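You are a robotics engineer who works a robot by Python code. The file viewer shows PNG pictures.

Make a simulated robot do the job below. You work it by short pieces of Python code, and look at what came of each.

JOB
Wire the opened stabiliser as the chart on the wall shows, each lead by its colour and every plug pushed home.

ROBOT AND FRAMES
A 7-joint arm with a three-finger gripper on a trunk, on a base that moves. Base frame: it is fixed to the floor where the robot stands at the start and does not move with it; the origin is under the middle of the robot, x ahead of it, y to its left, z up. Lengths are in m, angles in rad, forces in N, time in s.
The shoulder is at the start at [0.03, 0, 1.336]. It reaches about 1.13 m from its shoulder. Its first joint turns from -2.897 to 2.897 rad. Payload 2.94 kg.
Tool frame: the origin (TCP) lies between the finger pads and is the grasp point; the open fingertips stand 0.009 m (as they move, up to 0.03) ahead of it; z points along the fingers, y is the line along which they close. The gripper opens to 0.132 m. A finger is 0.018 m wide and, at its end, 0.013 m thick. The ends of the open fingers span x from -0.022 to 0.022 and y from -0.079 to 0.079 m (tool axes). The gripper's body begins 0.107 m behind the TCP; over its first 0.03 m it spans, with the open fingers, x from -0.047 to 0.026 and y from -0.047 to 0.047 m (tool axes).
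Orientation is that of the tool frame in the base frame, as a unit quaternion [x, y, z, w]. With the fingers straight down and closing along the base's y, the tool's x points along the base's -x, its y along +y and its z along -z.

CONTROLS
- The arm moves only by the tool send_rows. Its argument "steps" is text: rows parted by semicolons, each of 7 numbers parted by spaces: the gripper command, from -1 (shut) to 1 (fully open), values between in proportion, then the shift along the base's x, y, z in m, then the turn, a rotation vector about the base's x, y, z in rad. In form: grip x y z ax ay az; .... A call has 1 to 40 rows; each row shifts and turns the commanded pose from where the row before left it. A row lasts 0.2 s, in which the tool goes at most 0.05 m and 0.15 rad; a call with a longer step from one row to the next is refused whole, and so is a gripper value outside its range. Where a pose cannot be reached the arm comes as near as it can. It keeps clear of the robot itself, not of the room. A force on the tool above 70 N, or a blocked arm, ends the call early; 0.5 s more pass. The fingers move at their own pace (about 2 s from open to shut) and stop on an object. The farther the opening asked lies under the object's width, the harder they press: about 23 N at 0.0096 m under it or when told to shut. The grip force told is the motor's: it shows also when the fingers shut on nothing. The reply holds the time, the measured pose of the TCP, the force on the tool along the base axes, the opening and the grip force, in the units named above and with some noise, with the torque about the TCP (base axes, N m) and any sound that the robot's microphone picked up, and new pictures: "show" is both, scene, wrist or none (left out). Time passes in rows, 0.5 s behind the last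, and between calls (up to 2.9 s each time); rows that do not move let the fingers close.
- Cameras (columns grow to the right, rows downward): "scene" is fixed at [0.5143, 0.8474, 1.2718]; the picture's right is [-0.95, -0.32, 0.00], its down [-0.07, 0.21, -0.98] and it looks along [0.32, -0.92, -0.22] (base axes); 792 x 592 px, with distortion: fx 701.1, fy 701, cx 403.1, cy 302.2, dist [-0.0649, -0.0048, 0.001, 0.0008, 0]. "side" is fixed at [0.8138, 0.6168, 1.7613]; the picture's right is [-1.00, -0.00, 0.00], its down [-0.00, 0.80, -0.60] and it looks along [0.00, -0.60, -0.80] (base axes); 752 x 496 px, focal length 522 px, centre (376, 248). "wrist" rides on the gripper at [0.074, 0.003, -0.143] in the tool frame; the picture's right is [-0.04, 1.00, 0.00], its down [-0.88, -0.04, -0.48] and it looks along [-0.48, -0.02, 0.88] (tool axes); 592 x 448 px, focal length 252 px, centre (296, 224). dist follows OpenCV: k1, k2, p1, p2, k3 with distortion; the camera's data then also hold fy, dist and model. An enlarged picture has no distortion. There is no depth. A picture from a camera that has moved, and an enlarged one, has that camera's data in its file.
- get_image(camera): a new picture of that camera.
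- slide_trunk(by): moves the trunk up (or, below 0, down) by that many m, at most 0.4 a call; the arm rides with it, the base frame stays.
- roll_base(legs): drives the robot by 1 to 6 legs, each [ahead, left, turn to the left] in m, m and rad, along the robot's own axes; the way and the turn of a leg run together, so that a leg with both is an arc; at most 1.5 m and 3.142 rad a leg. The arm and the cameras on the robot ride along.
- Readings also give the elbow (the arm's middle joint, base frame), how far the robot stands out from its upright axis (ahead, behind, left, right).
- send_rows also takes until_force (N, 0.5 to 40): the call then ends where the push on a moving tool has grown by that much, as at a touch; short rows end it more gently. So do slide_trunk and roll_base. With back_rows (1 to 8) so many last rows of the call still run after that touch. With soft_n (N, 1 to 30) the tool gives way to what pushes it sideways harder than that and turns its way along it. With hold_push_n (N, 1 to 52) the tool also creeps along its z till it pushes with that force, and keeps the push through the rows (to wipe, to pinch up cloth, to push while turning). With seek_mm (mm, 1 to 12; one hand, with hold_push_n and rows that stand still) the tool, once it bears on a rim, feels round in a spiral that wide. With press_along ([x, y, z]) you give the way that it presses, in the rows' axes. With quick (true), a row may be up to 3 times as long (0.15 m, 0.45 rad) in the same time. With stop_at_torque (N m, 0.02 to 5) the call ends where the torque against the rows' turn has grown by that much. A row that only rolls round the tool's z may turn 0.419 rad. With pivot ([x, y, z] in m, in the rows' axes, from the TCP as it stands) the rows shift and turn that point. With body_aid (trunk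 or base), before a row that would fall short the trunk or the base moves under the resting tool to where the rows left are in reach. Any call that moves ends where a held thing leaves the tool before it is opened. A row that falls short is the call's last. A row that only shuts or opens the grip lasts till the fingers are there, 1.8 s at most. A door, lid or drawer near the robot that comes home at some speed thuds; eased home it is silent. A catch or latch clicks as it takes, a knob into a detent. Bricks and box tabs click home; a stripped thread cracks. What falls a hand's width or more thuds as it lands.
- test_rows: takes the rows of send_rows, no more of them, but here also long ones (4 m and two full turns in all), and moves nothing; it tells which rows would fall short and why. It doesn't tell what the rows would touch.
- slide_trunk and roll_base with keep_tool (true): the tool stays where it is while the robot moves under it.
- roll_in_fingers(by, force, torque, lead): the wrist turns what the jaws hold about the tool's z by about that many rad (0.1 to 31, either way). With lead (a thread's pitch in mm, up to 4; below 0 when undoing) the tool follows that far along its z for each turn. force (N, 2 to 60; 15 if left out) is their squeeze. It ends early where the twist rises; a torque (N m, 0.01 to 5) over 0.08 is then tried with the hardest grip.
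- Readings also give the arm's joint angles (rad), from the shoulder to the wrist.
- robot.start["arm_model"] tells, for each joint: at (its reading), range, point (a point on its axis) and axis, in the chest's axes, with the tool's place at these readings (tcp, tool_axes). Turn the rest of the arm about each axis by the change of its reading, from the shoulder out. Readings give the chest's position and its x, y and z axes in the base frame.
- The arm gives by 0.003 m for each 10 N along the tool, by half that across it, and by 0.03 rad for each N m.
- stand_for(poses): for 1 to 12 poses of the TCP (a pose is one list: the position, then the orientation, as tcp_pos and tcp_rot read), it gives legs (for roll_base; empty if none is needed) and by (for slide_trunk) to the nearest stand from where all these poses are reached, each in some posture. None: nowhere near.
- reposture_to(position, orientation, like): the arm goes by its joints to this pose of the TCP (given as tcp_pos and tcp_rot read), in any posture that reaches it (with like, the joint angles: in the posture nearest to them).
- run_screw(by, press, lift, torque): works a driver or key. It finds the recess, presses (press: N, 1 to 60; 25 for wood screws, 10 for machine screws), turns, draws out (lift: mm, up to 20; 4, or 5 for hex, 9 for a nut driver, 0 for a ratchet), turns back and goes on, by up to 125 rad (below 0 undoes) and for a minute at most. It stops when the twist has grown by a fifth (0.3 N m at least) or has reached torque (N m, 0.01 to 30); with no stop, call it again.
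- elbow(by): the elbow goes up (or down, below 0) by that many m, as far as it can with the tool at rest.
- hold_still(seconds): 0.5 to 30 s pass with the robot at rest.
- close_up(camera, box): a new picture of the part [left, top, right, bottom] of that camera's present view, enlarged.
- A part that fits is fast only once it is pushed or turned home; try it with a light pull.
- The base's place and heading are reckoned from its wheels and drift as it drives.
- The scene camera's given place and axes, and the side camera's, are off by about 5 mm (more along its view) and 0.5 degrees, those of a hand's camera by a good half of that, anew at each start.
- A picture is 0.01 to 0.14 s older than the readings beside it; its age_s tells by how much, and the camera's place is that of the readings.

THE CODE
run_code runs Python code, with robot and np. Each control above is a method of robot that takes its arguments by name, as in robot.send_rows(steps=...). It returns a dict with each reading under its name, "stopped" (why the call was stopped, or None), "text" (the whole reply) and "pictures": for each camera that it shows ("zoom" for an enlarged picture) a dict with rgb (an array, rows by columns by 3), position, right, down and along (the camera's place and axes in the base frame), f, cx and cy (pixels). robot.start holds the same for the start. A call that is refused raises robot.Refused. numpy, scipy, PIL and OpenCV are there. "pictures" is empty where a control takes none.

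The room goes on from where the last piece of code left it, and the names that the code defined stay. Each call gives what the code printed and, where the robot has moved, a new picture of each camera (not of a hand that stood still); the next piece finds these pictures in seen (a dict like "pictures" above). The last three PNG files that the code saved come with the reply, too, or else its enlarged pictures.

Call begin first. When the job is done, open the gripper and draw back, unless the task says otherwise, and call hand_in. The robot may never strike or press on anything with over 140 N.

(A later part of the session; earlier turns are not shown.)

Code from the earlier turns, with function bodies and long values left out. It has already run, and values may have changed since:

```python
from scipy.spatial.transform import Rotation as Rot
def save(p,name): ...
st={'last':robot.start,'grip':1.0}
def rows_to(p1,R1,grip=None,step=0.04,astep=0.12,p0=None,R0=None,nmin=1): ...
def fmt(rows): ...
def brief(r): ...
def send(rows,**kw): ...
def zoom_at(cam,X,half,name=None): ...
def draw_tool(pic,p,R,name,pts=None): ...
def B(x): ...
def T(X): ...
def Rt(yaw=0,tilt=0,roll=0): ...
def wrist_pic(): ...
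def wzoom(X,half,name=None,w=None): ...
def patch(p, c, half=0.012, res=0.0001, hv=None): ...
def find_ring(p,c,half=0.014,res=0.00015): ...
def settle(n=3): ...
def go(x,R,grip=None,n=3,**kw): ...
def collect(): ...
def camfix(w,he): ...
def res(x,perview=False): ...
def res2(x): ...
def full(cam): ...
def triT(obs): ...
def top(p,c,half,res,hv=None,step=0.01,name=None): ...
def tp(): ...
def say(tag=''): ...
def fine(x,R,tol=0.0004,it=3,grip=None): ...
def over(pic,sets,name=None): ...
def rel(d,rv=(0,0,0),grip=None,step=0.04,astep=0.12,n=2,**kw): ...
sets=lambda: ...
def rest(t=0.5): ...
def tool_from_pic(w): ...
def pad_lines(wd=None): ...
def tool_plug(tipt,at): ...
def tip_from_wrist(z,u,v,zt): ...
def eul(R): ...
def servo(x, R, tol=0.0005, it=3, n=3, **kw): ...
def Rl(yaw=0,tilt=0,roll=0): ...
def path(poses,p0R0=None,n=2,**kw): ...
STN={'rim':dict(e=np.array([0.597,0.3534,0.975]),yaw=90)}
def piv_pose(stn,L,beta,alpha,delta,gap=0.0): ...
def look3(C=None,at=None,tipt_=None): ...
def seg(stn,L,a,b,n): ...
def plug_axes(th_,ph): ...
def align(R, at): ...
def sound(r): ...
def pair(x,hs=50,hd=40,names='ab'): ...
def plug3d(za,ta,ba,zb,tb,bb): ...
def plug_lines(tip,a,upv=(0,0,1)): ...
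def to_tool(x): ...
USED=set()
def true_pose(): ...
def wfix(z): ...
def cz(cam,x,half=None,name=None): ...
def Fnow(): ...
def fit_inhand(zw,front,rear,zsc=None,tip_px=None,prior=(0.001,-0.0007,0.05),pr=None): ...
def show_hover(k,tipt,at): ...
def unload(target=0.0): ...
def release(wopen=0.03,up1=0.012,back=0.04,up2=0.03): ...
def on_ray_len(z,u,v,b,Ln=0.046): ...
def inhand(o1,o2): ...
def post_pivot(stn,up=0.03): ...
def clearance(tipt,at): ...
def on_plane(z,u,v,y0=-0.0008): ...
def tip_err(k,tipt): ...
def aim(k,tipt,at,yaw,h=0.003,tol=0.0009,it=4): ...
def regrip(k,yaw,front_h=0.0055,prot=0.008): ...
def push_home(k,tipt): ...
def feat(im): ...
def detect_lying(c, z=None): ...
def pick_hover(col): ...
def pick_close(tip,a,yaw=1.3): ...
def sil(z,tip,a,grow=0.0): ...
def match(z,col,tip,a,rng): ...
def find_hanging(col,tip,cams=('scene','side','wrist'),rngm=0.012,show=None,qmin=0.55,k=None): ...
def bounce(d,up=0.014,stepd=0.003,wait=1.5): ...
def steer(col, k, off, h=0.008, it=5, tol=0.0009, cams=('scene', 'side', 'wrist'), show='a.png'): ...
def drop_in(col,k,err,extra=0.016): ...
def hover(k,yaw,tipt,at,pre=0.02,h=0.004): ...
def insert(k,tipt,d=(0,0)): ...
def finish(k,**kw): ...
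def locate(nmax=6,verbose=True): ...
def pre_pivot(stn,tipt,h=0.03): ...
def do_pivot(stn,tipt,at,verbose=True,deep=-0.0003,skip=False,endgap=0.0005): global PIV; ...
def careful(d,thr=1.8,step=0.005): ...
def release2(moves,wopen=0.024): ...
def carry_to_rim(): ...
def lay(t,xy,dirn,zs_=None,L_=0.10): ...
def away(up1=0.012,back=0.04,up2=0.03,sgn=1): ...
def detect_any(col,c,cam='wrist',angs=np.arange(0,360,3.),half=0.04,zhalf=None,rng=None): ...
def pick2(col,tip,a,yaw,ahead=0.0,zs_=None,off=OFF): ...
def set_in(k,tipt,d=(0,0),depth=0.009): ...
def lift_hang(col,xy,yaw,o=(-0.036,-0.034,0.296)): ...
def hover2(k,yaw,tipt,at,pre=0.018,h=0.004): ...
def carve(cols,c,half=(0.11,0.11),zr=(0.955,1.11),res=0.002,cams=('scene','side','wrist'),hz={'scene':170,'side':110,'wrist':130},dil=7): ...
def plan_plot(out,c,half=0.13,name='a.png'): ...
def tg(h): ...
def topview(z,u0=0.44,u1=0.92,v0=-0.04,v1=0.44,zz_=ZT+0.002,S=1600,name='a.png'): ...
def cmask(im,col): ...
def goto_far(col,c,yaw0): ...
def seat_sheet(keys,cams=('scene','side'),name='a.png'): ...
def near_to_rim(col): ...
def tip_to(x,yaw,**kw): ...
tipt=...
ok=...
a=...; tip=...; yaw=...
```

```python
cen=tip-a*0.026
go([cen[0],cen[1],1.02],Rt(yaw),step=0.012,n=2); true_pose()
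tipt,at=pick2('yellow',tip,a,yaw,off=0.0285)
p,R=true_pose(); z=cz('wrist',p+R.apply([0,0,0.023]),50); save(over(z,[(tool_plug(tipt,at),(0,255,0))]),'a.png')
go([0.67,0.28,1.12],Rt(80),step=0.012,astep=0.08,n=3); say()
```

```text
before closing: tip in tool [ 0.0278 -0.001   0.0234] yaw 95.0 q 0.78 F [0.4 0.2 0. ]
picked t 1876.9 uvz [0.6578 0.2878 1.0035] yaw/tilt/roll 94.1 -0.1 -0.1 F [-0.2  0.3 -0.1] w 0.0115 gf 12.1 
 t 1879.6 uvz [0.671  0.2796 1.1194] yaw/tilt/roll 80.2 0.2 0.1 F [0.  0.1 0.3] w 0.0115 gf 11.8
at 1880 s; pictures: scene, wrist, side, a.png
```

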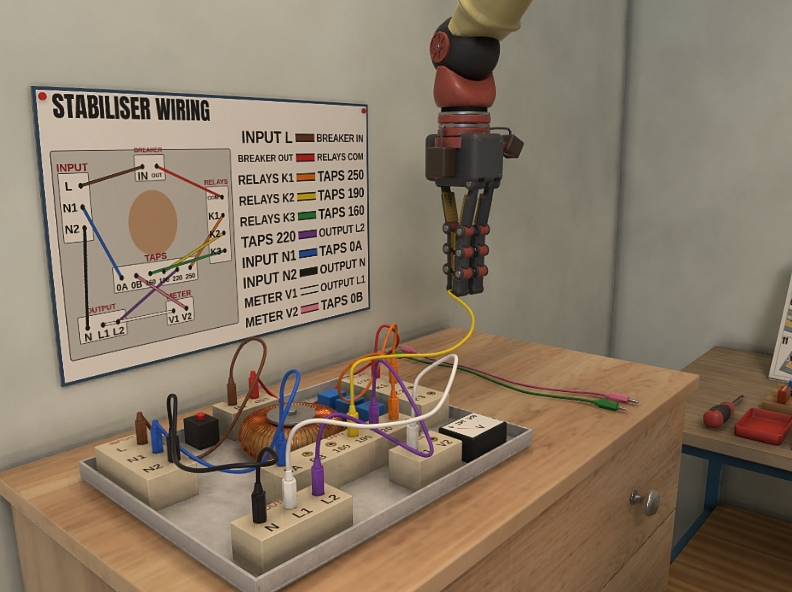

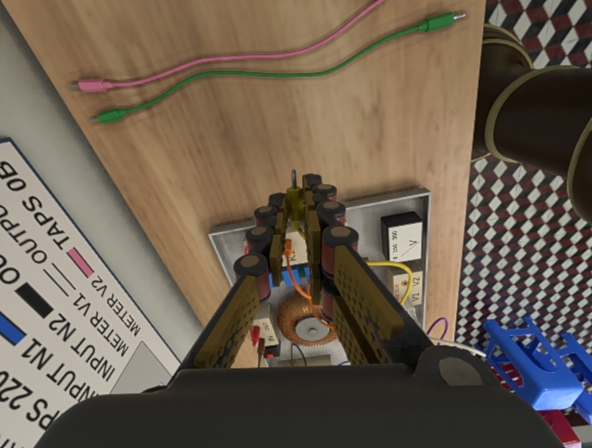

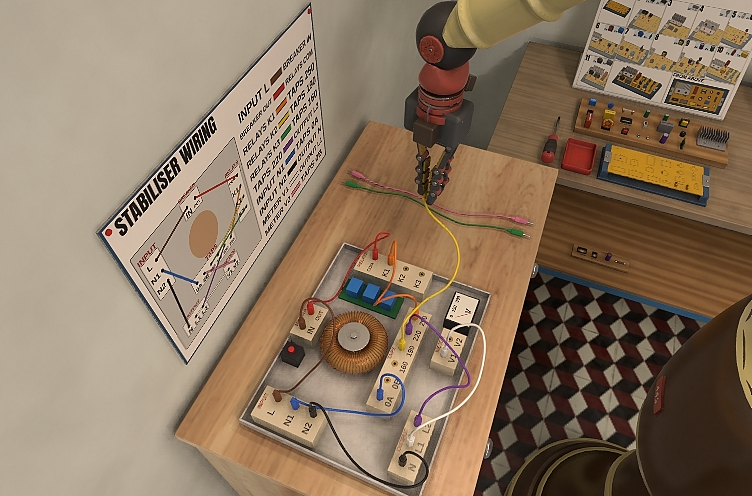

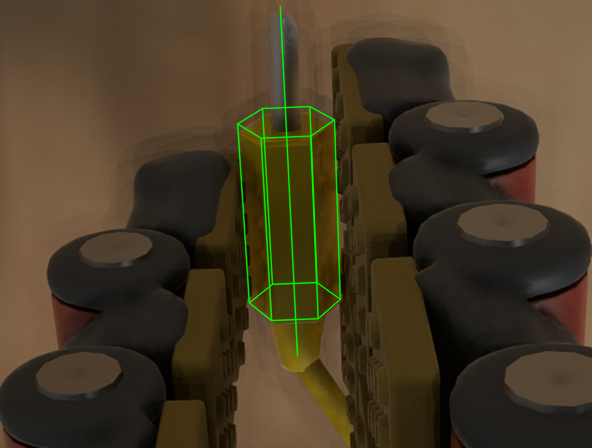

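```python
tipt=np.array([0.0272,-0.0007,0.0232])
go([0.61,0.32,1.09],Rt(90),step=0.012,astep=0.08,n=0)
stn=STN['rim']; pre_pivot(stn,tipt); say()
s1=cz('scene',np.array([0.59,0.40,1.03]),100,'c.png')
```

```text
locate 2 d mm [-0.3  1.5  0.4] rot deg [0.01 0.02 0.02] rms 0.26
 t 1884.4 uvz [0.5945 0.3597 1.0415] yaw/tilt/roll 90.1 49.0 -0.1 F [0.1 0.4 0.1] w 0.0115 gf 11.9
at 1884 s; pictures: scene, wrist, side, c.png
```

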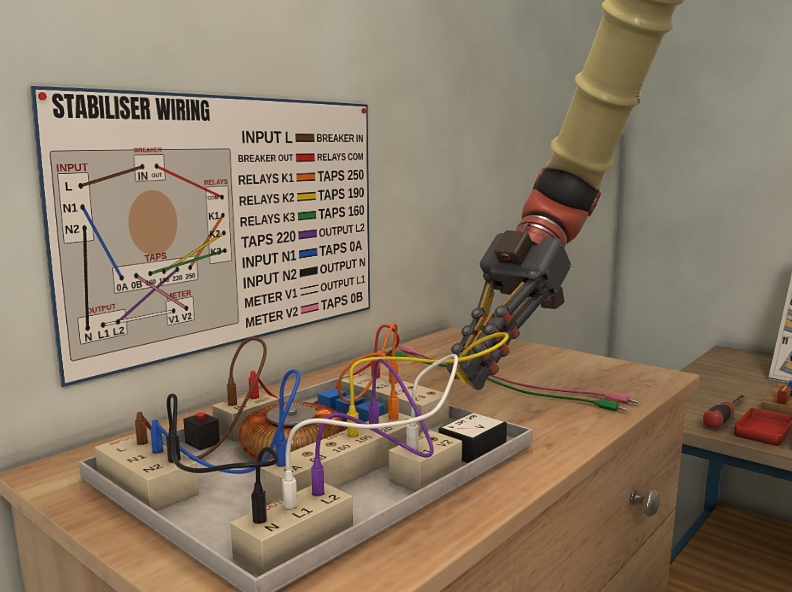

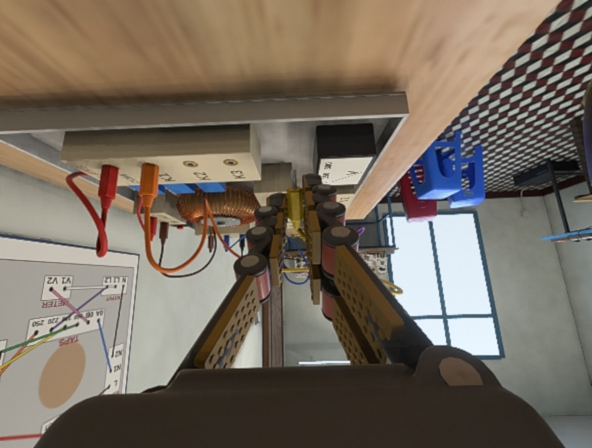

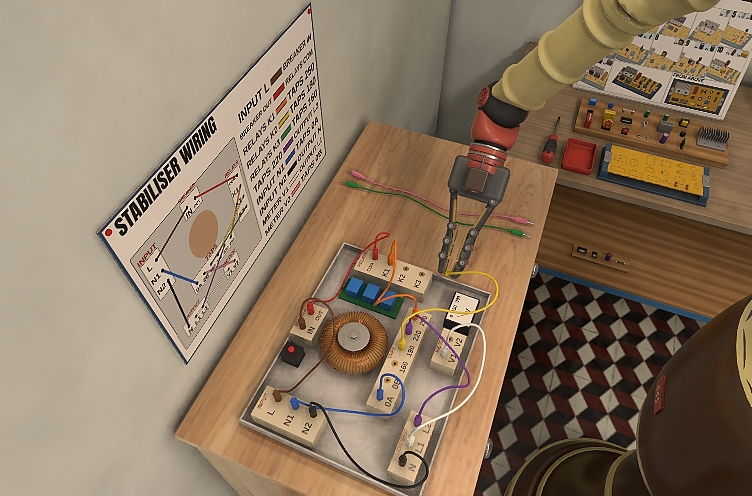

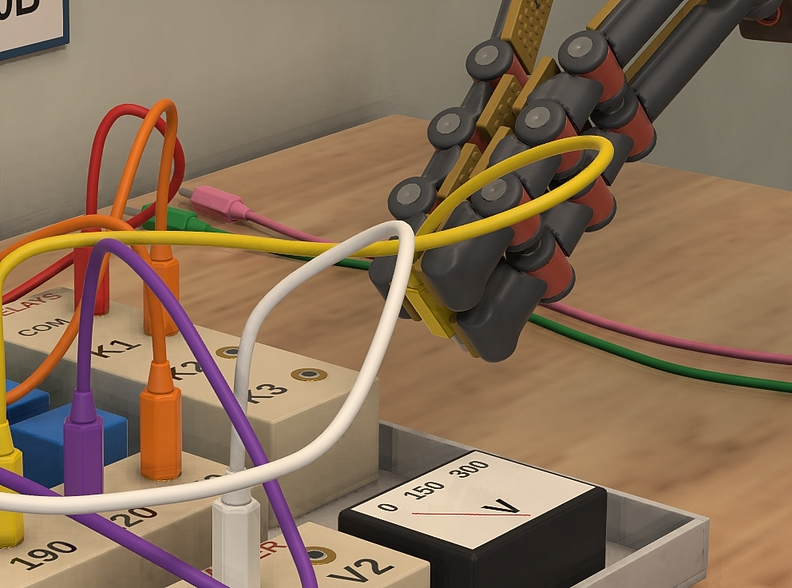

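```python
ok=do_pivot(stn,tipt,at)
if ok: zs=post_pivot(stn)
```

```text
start err [-1.  -0.9 -0.2] F [-0.6  2.6 -0.2] | 20: err [2.5 1.  0.3] F [ 0.4  4.6 -0.4] w 0.0100 | 42: err [-0.3  2.5 -0. ] F [ 0.4  4.1 -0.2] w 0.0100 | 66: err [-1.8  3.7  0.6] F [-0.6  2.2 -0.3] w 0.0100 | 90: err [-0.6  0.   1.6] F [-0.   1.2  0.1] w 0.0100
 t 1901.1 uvz [0.5989 0.3578 1.045 ] yaw/tilt/roll 90.1 -0.3 0.4 F [-0.  -0.2  0. ] w 0.01 gf 22.5 
locate 2 d mm [ 0.2 -0.7 -1.1] rot deg [-0.01  0.01  0.01] rms 0.22
at 1901 s; pictures: scene, wrist, side, a.png, b.png
```

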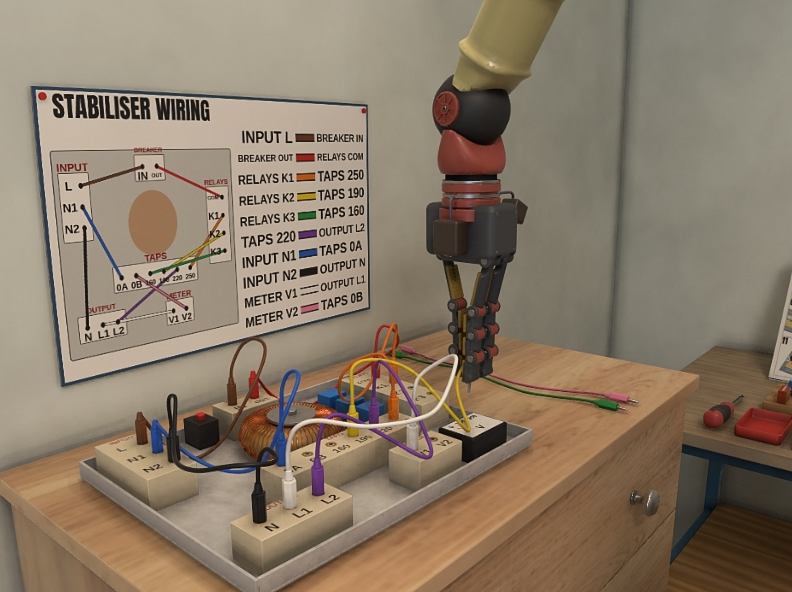

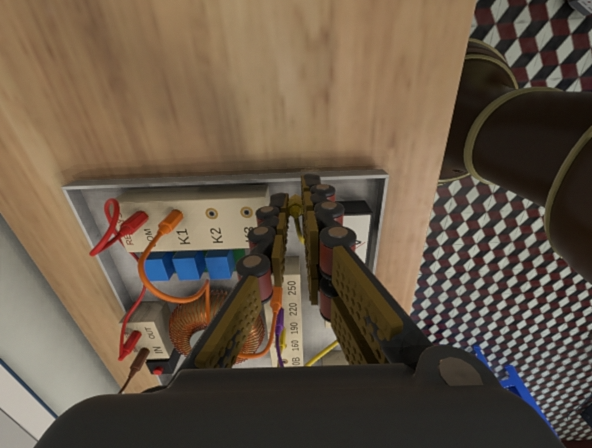

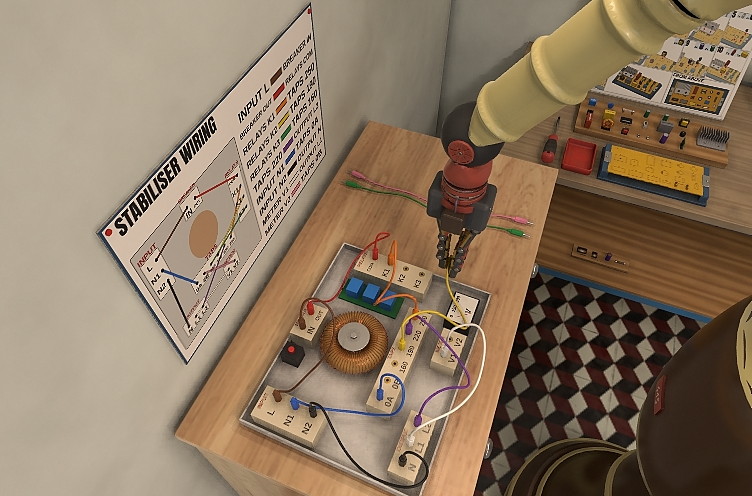

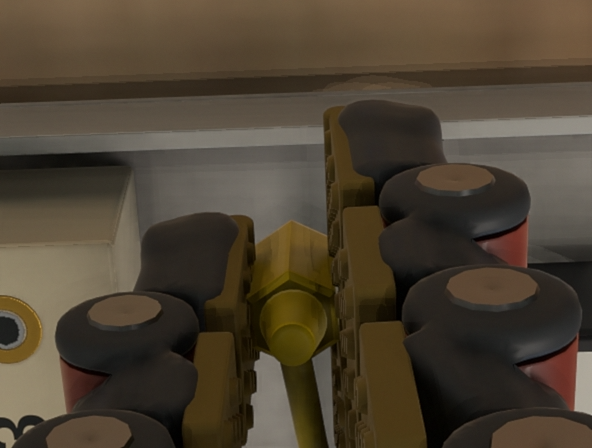

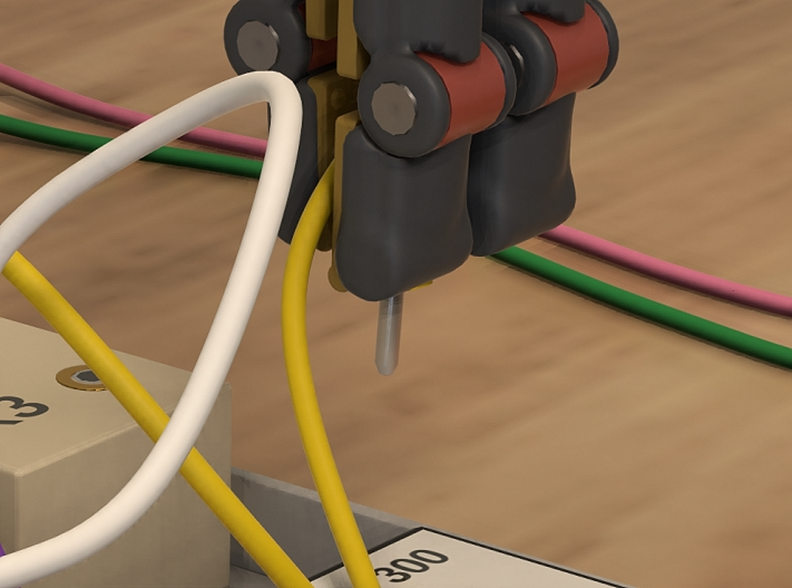

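```python
tipt,at=fit_inhand(zs[0],(291,221),(290,272),zs[1],(386,375),prior=(0.0,-0.0007,0.045)); clearance(tipt,at)
go([0.61,0.33,1.16],Rt(85),step=0.012,astep=0.08,n=0)
go([0.71,0.36,1.21],Rt(85),step=0.012,astep=0.08,n=0)
go([0.79,0.45,1.20],Rt(85),step=0.012,astep=0.08,n=3); say()
```

```text
tip [-0.0017 -0.0003  0.0451] angles [-7.7908 -0.1568] res [ 0.3 -0.3 -0.1  0.1 -0.7 -0.2]
lead above front face 5.7 mm, beside axis 21.3
trail above front face -0.3 mm, beside axis -22.3
thumb- above front face 1.5 mm, beside axis -9.5
 t 1909.0 uvz [0.7904 0.4499 1.1996] yaw/tilt/roll 85.2 -0.1 -0.1 F [0.4 0.  0.3] w 0.01 gf 23.0
at 1909 s; pictures: scene, wrist, side
```

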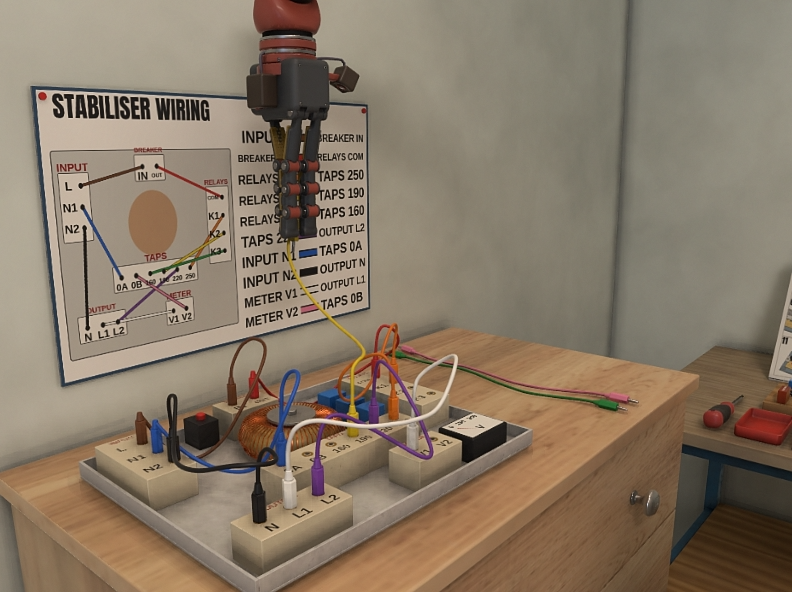

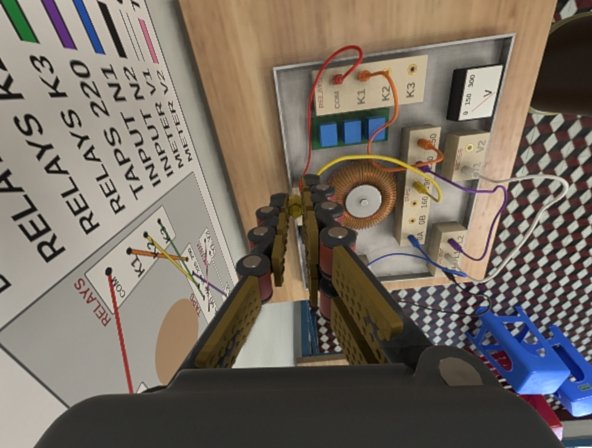

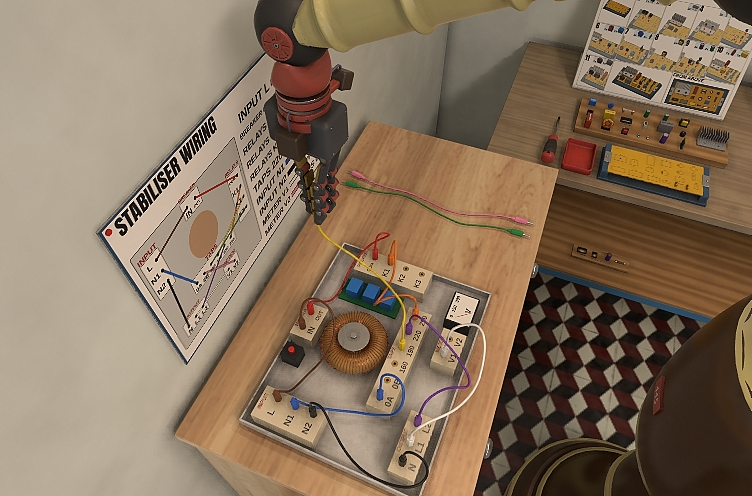

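```python
go([0.785,0.47,1.12],Rt(110),step=0.010,astep=0.08,n=2)
s1=robot.get_image(camera='side')['pictures']['side']
tip_to([0.73,0.42,1.10],95)
tip_to([0.675,0.365,1.10],88)
tip_to([0.664,0.365,1.05],88,n=3); say(); save(s1,'c.png')
st['corr']=(np.zeros(3),Rot.identity()); locate()
cz('scene',np.array([0.65,0.44,1.04]),110,'a.png'); cz('side',np.array([0.65,0.44,1.04]),80,'b.png')
```

```text
t 1918.9 uvz [0.6631 0.3702 1.0942] yaw/tilt/roll 87.8 -7.8 -0.2 F [ 0.3 -0.1 -0.3] w 0.01 gf 22.5 
locate 1 d mm [-0.8  0.1  0.4] rot deg [0.01 0.02 0.02] rms 0.17
at 1919 s; pictures: scene, wrist, side, c.png, a.png, b.png
```

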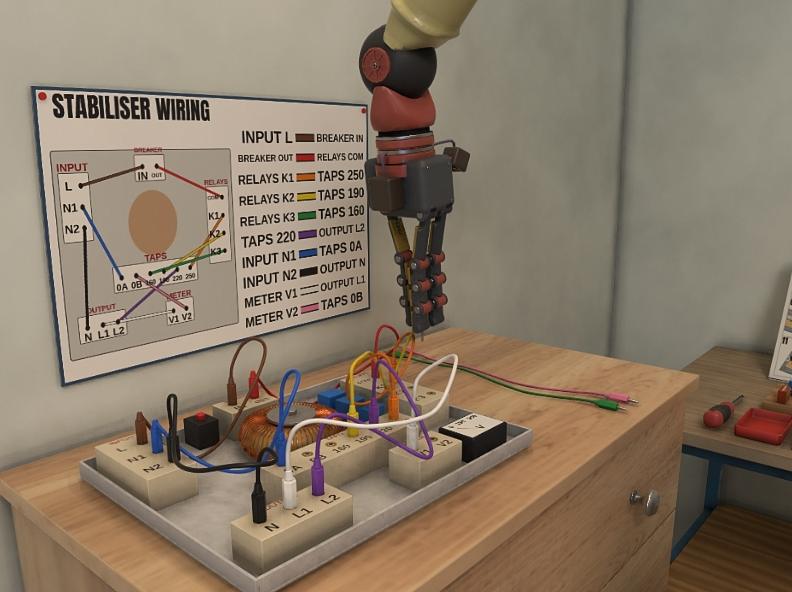

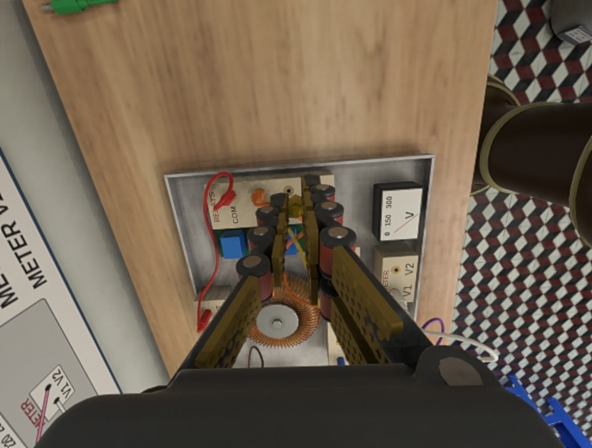

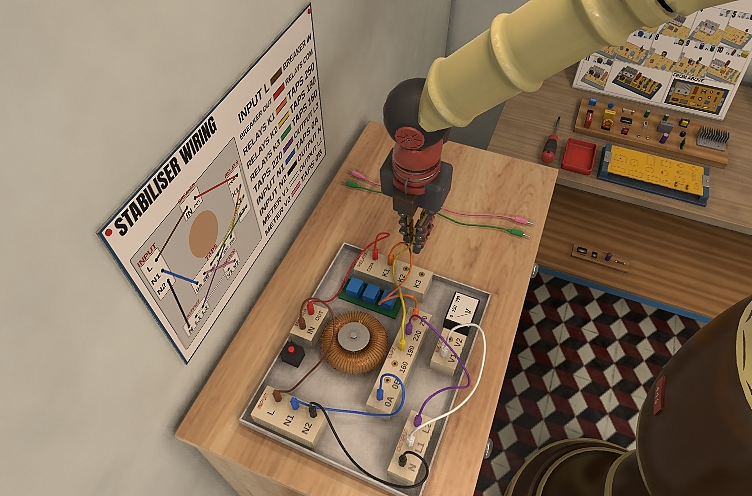

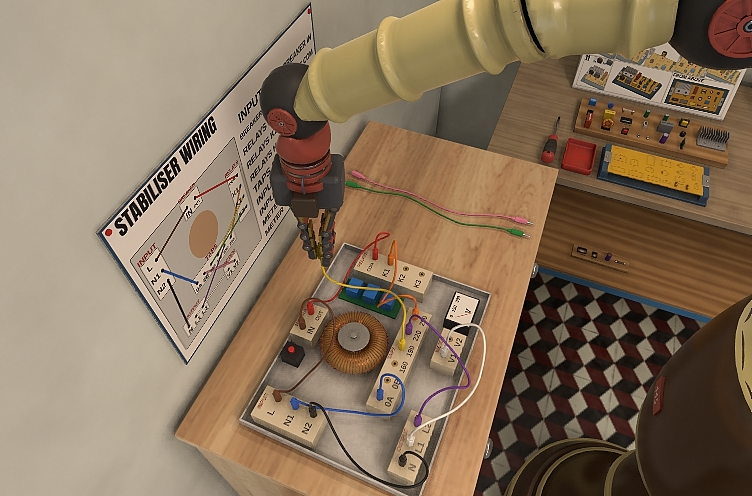

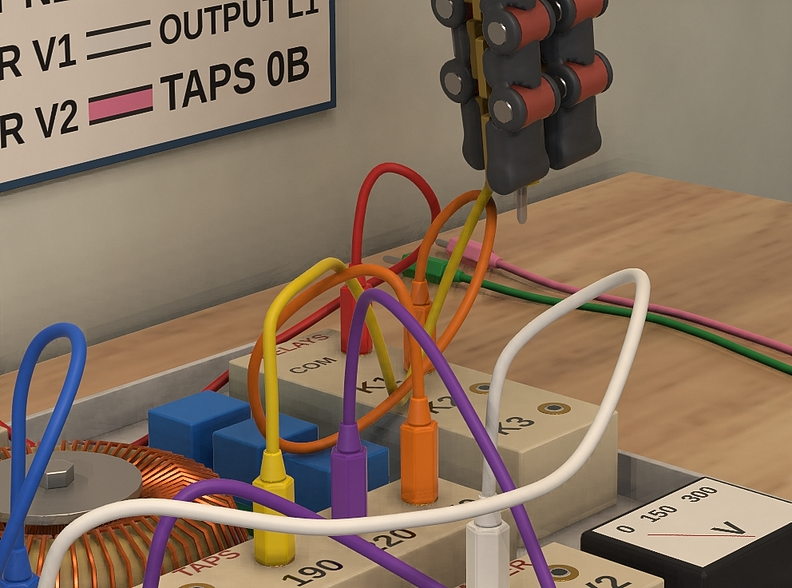

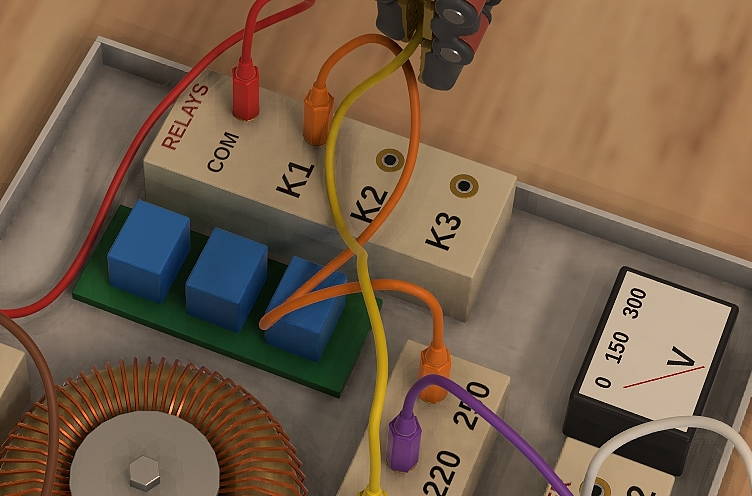

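```python
tip_to([0.665,0.345,1.165],88,step=0.010,n=2)
s1=cz('side',np.array([0.65,0.44,1.08]),90,'c.png')
tip_to([0.655,0.335,1.13],88,step=0.008,n=0)
tip_to([0.660,0.335,1.05],88,step=0.008,n=3); say(); true_pose()
cz('scene',np.array([0.65,0.44,1.04]),110,'a.png'); cz('side',np.array([0.65,0.44,1.04]),80,'b.png')
```

```text
t 1927.1 uvz [0.6598 0.3414 1.0941] yaw/tilt/roll 87.8 -7.7 0.1 F [ 0.1 -0.1 -0.1] w 0.01 gf 22.7
at 1927 s; pictures: scene, wrist, side, c.png, a.png, b.png
```

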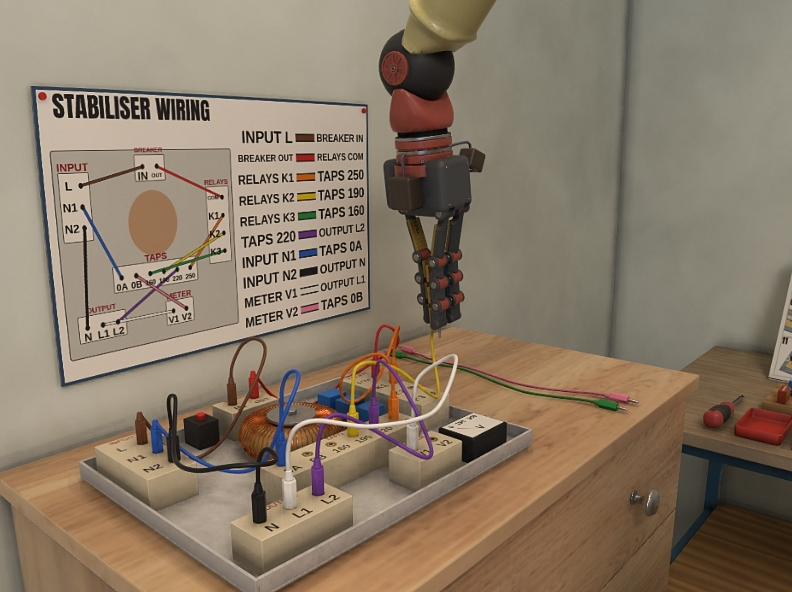

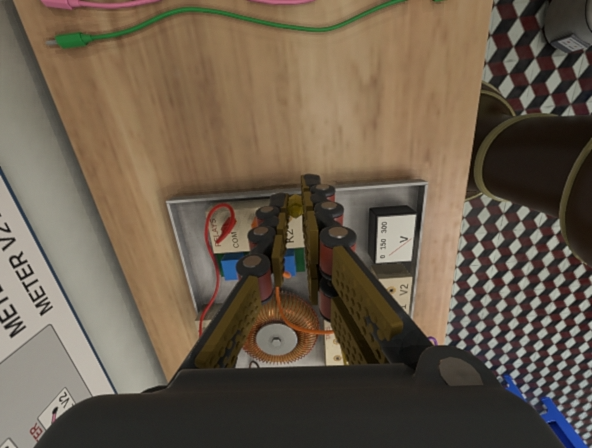

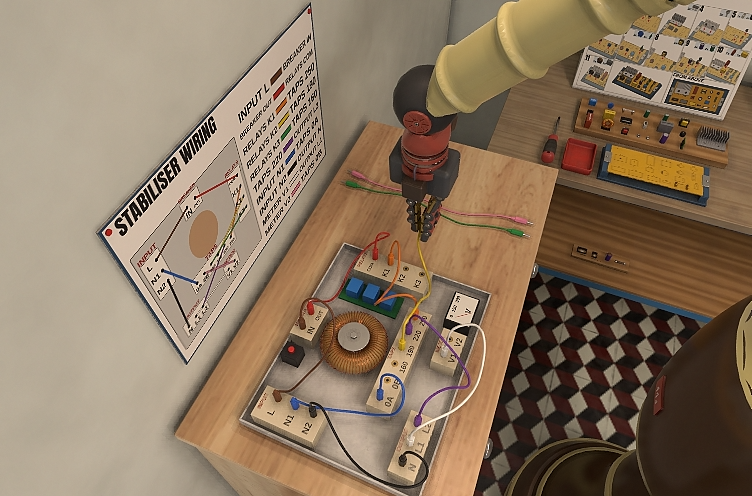

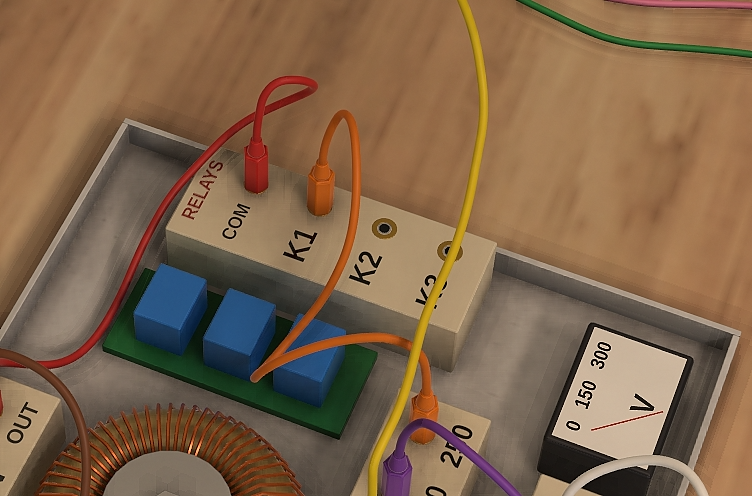

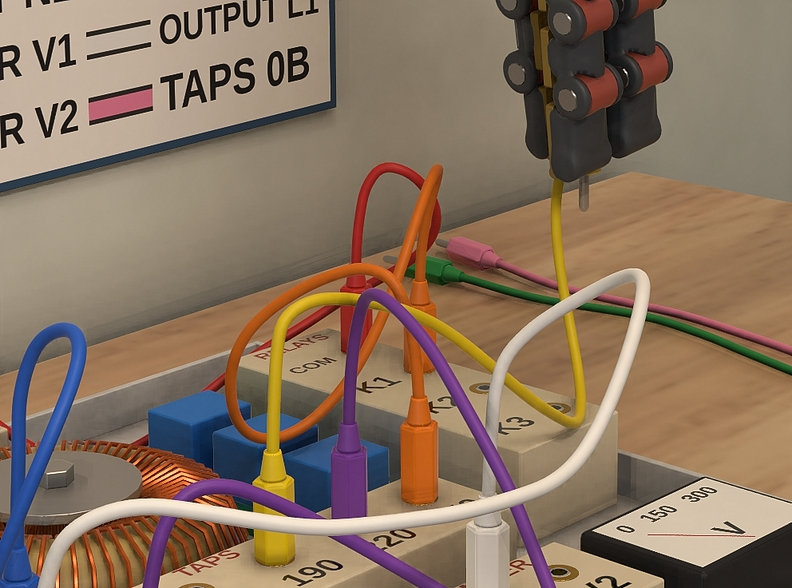

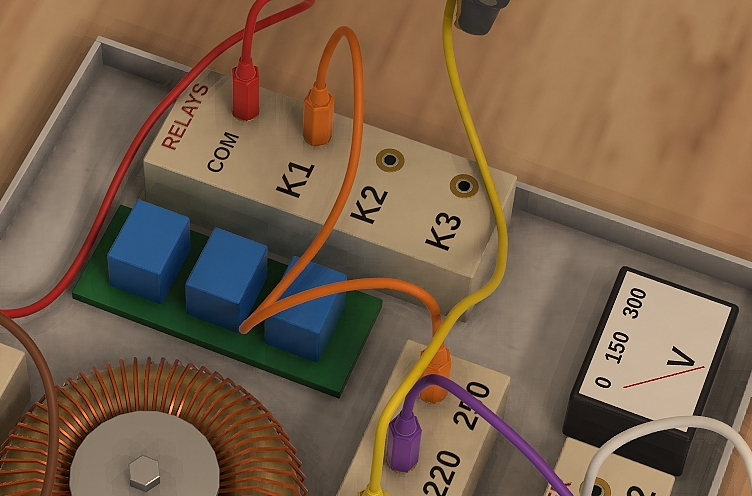

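```python
tip_to([0.69,0.345,1.165],80,step=0.010,n=0)
tip_to([0.76,0.37,1.165],75,step=0.010,n=0)
tip_to([0.74,0.33,1.11],75,step=0.008,n=2)
s1=cz('side',np.array([0.65,0.44,1.04]),90,'c.png')
tip_to([0.70,0.315,1.085],75,step=0.008,n=0)
tip_to([0.672,0.33,1.05],78,step=0.007,n=3); say(); true_pose()
cz('scene',np.array([0.65,0.44,1.04]),110,'a.png'); cz('side',np.array([0.65,0.44,1.04]),80,'b.png')
```

```text
t 1940.6 uvz [0.6737 0.3352 1.0935] yaw/tilt/roll 77.7 -7.6 0.1 F [ 0.   0.1 -0.3] w 0.01 gf 23.3
at 1941 s; pictures: scene, wrist, side, c.png, a.png, b.png
```

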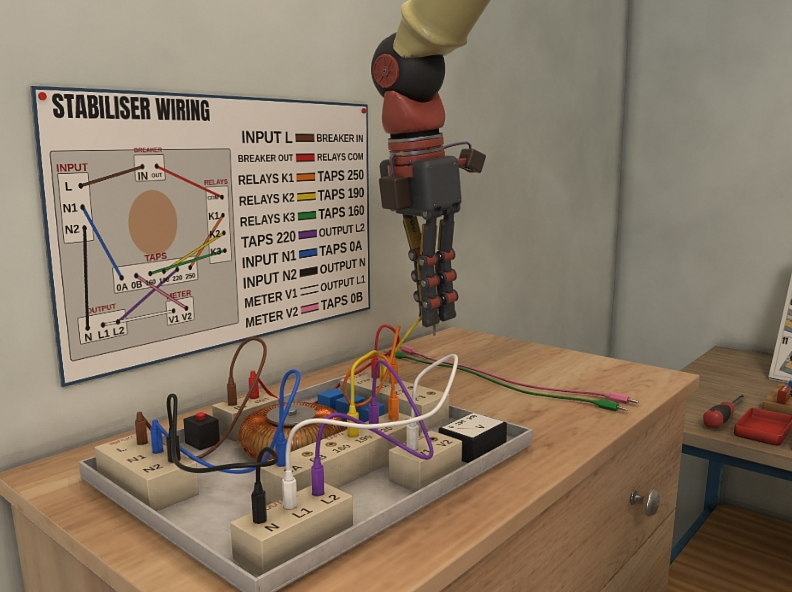

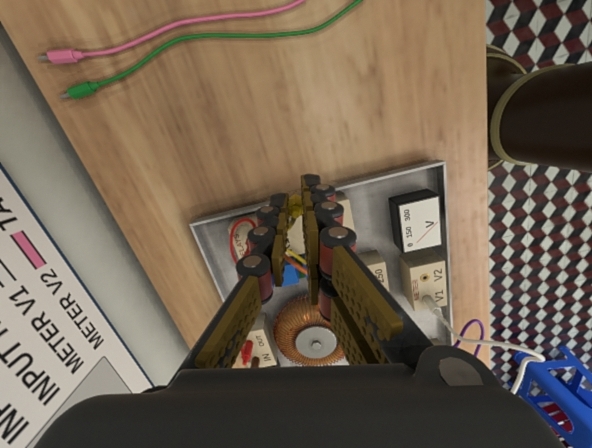

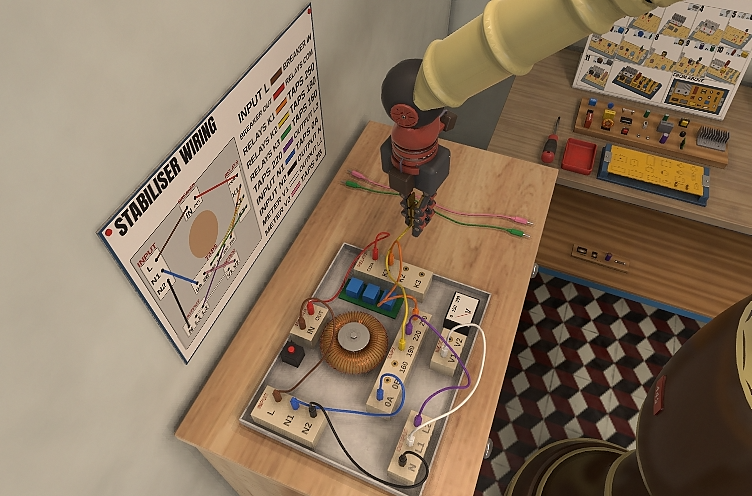

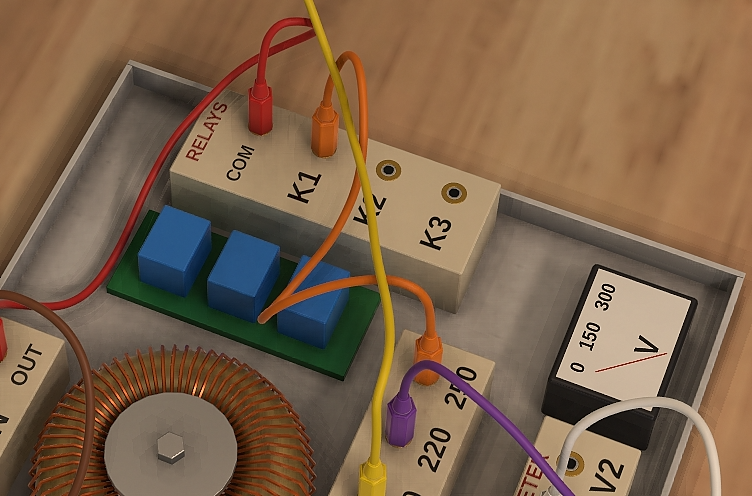

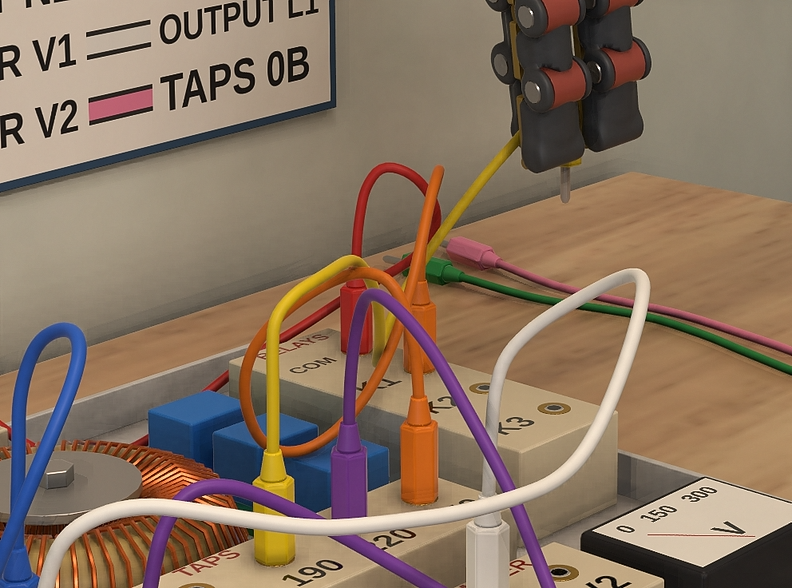

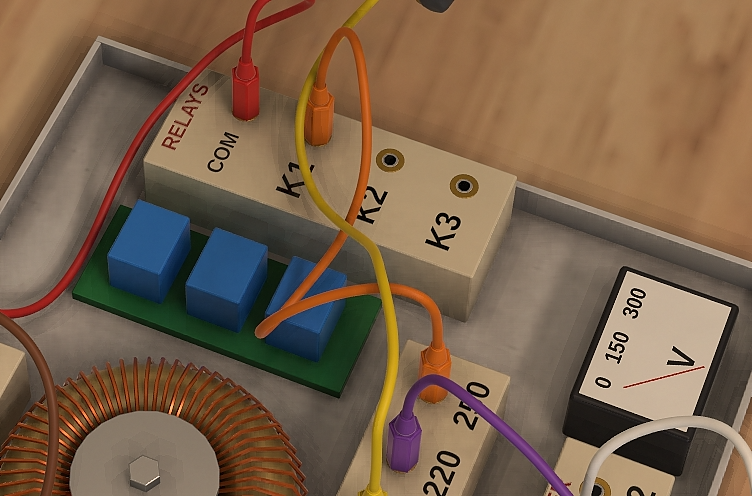

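```python
tip_to([0.73,0.33,1.11],75,step=0.008,n=0)
tip_to([0.73,0.32,1.14],75,step=0.008,n=0)
tip_to([0.69,0.305,1.13],75,step=0.007,n=2)
s1=cz('side',np.array([0.65,0.44,1.04]),90,'c.png')
tip_to([0.685,0.30,1.09],75,step=0.007,n=0)
tip_to([0.675,0.32,1.045],78,step=0.007,n=3); say(); true_pose()
cz('scene',np.array([0.65,0.44,1.04]),110,'a.png'); cz('side',np.array([0.65,0.44,1.04]),80,'b.png')
```

```text
t 1950.5 uvz [0.6768 0.324  1.0908] yaw/tilt/roll 77.8 -8.1 -0.3 F [-0.  -0.3  0.2] w 0.01 gf 23.2
at 1951 s; pictures: scene, wrist, side, c.png, a.png, b.png
```

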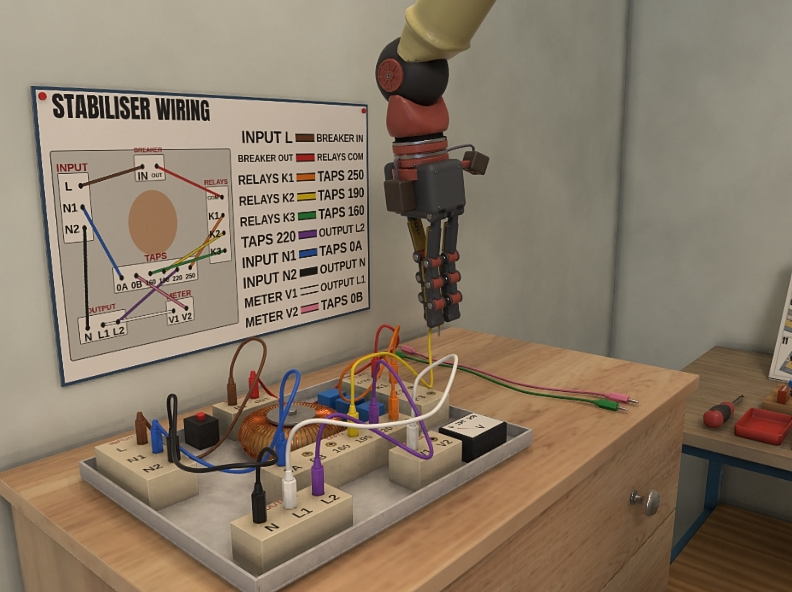

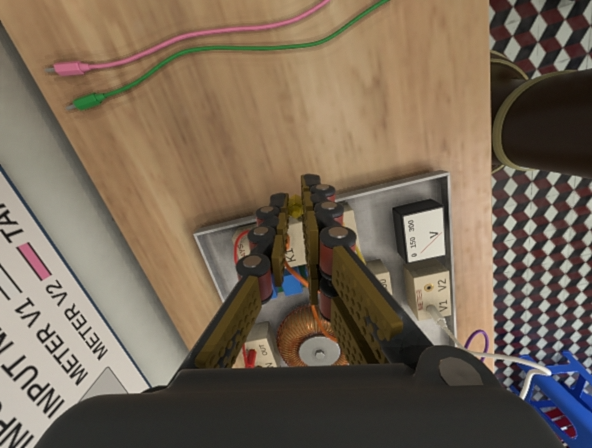

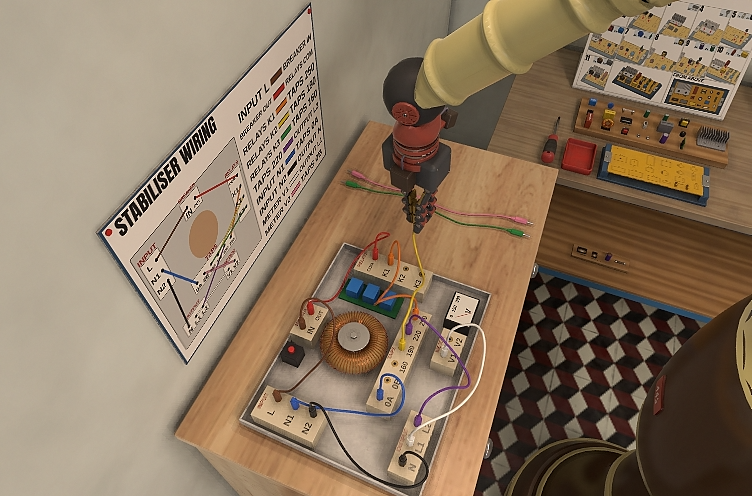

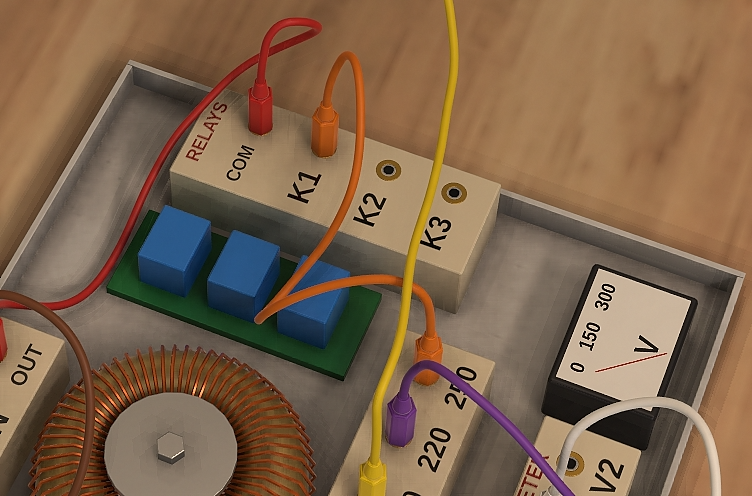

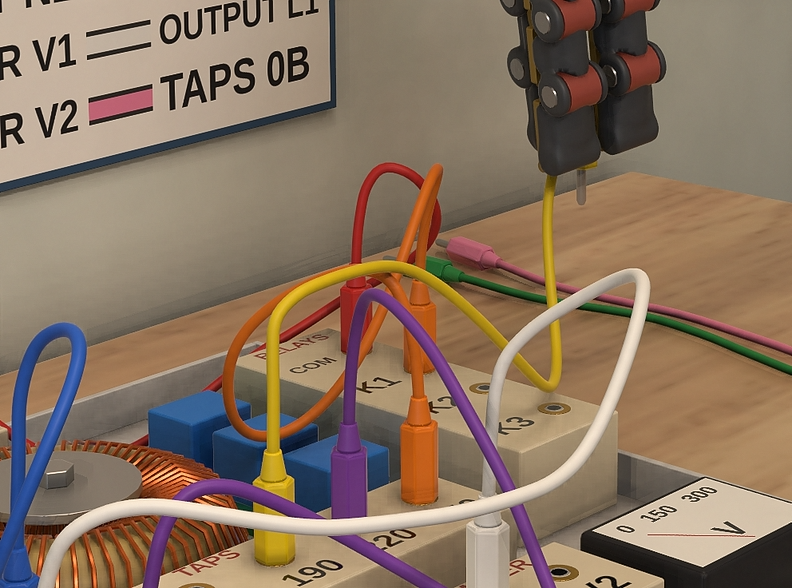

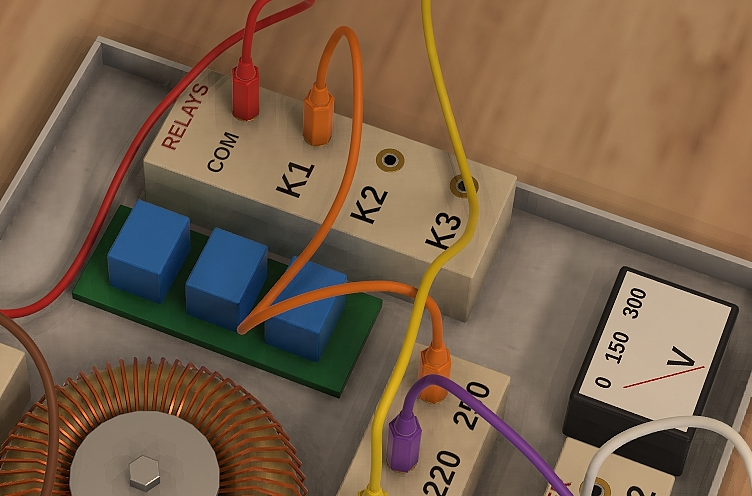

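```python
tip_to([0.668,0.368,1.035],85,step=0.006,n=0)
hover2('K2',88,tipt,at,pre=0.014); zs=show_hover('K2',tipt,at); say()
cz('scene',np.array([0.65,0.42,1.03]),90,'b.png'); cz('side',np.array([0.65,0.42,1.02]),70,'c.png')
```

```text
locate 1 d mm [-0.5 -0.7 -0.3] rot deg [-0.01 -0.    0.03] rms 0.18
tip err mm [ 0.4 -0.2  5.7] F [-0.  -0.2  0.5] iters 1
 t 1955.4 uvz [0.6723 0.3794 1.0443] yaw/tilt/roll 87.6 -7.8 0.1 F [-0.  -0.2  0.5] w 0.01 gf 22.3
at 1955 s; pictures: scene, wrist, side, a.png, b.png, c.png
```

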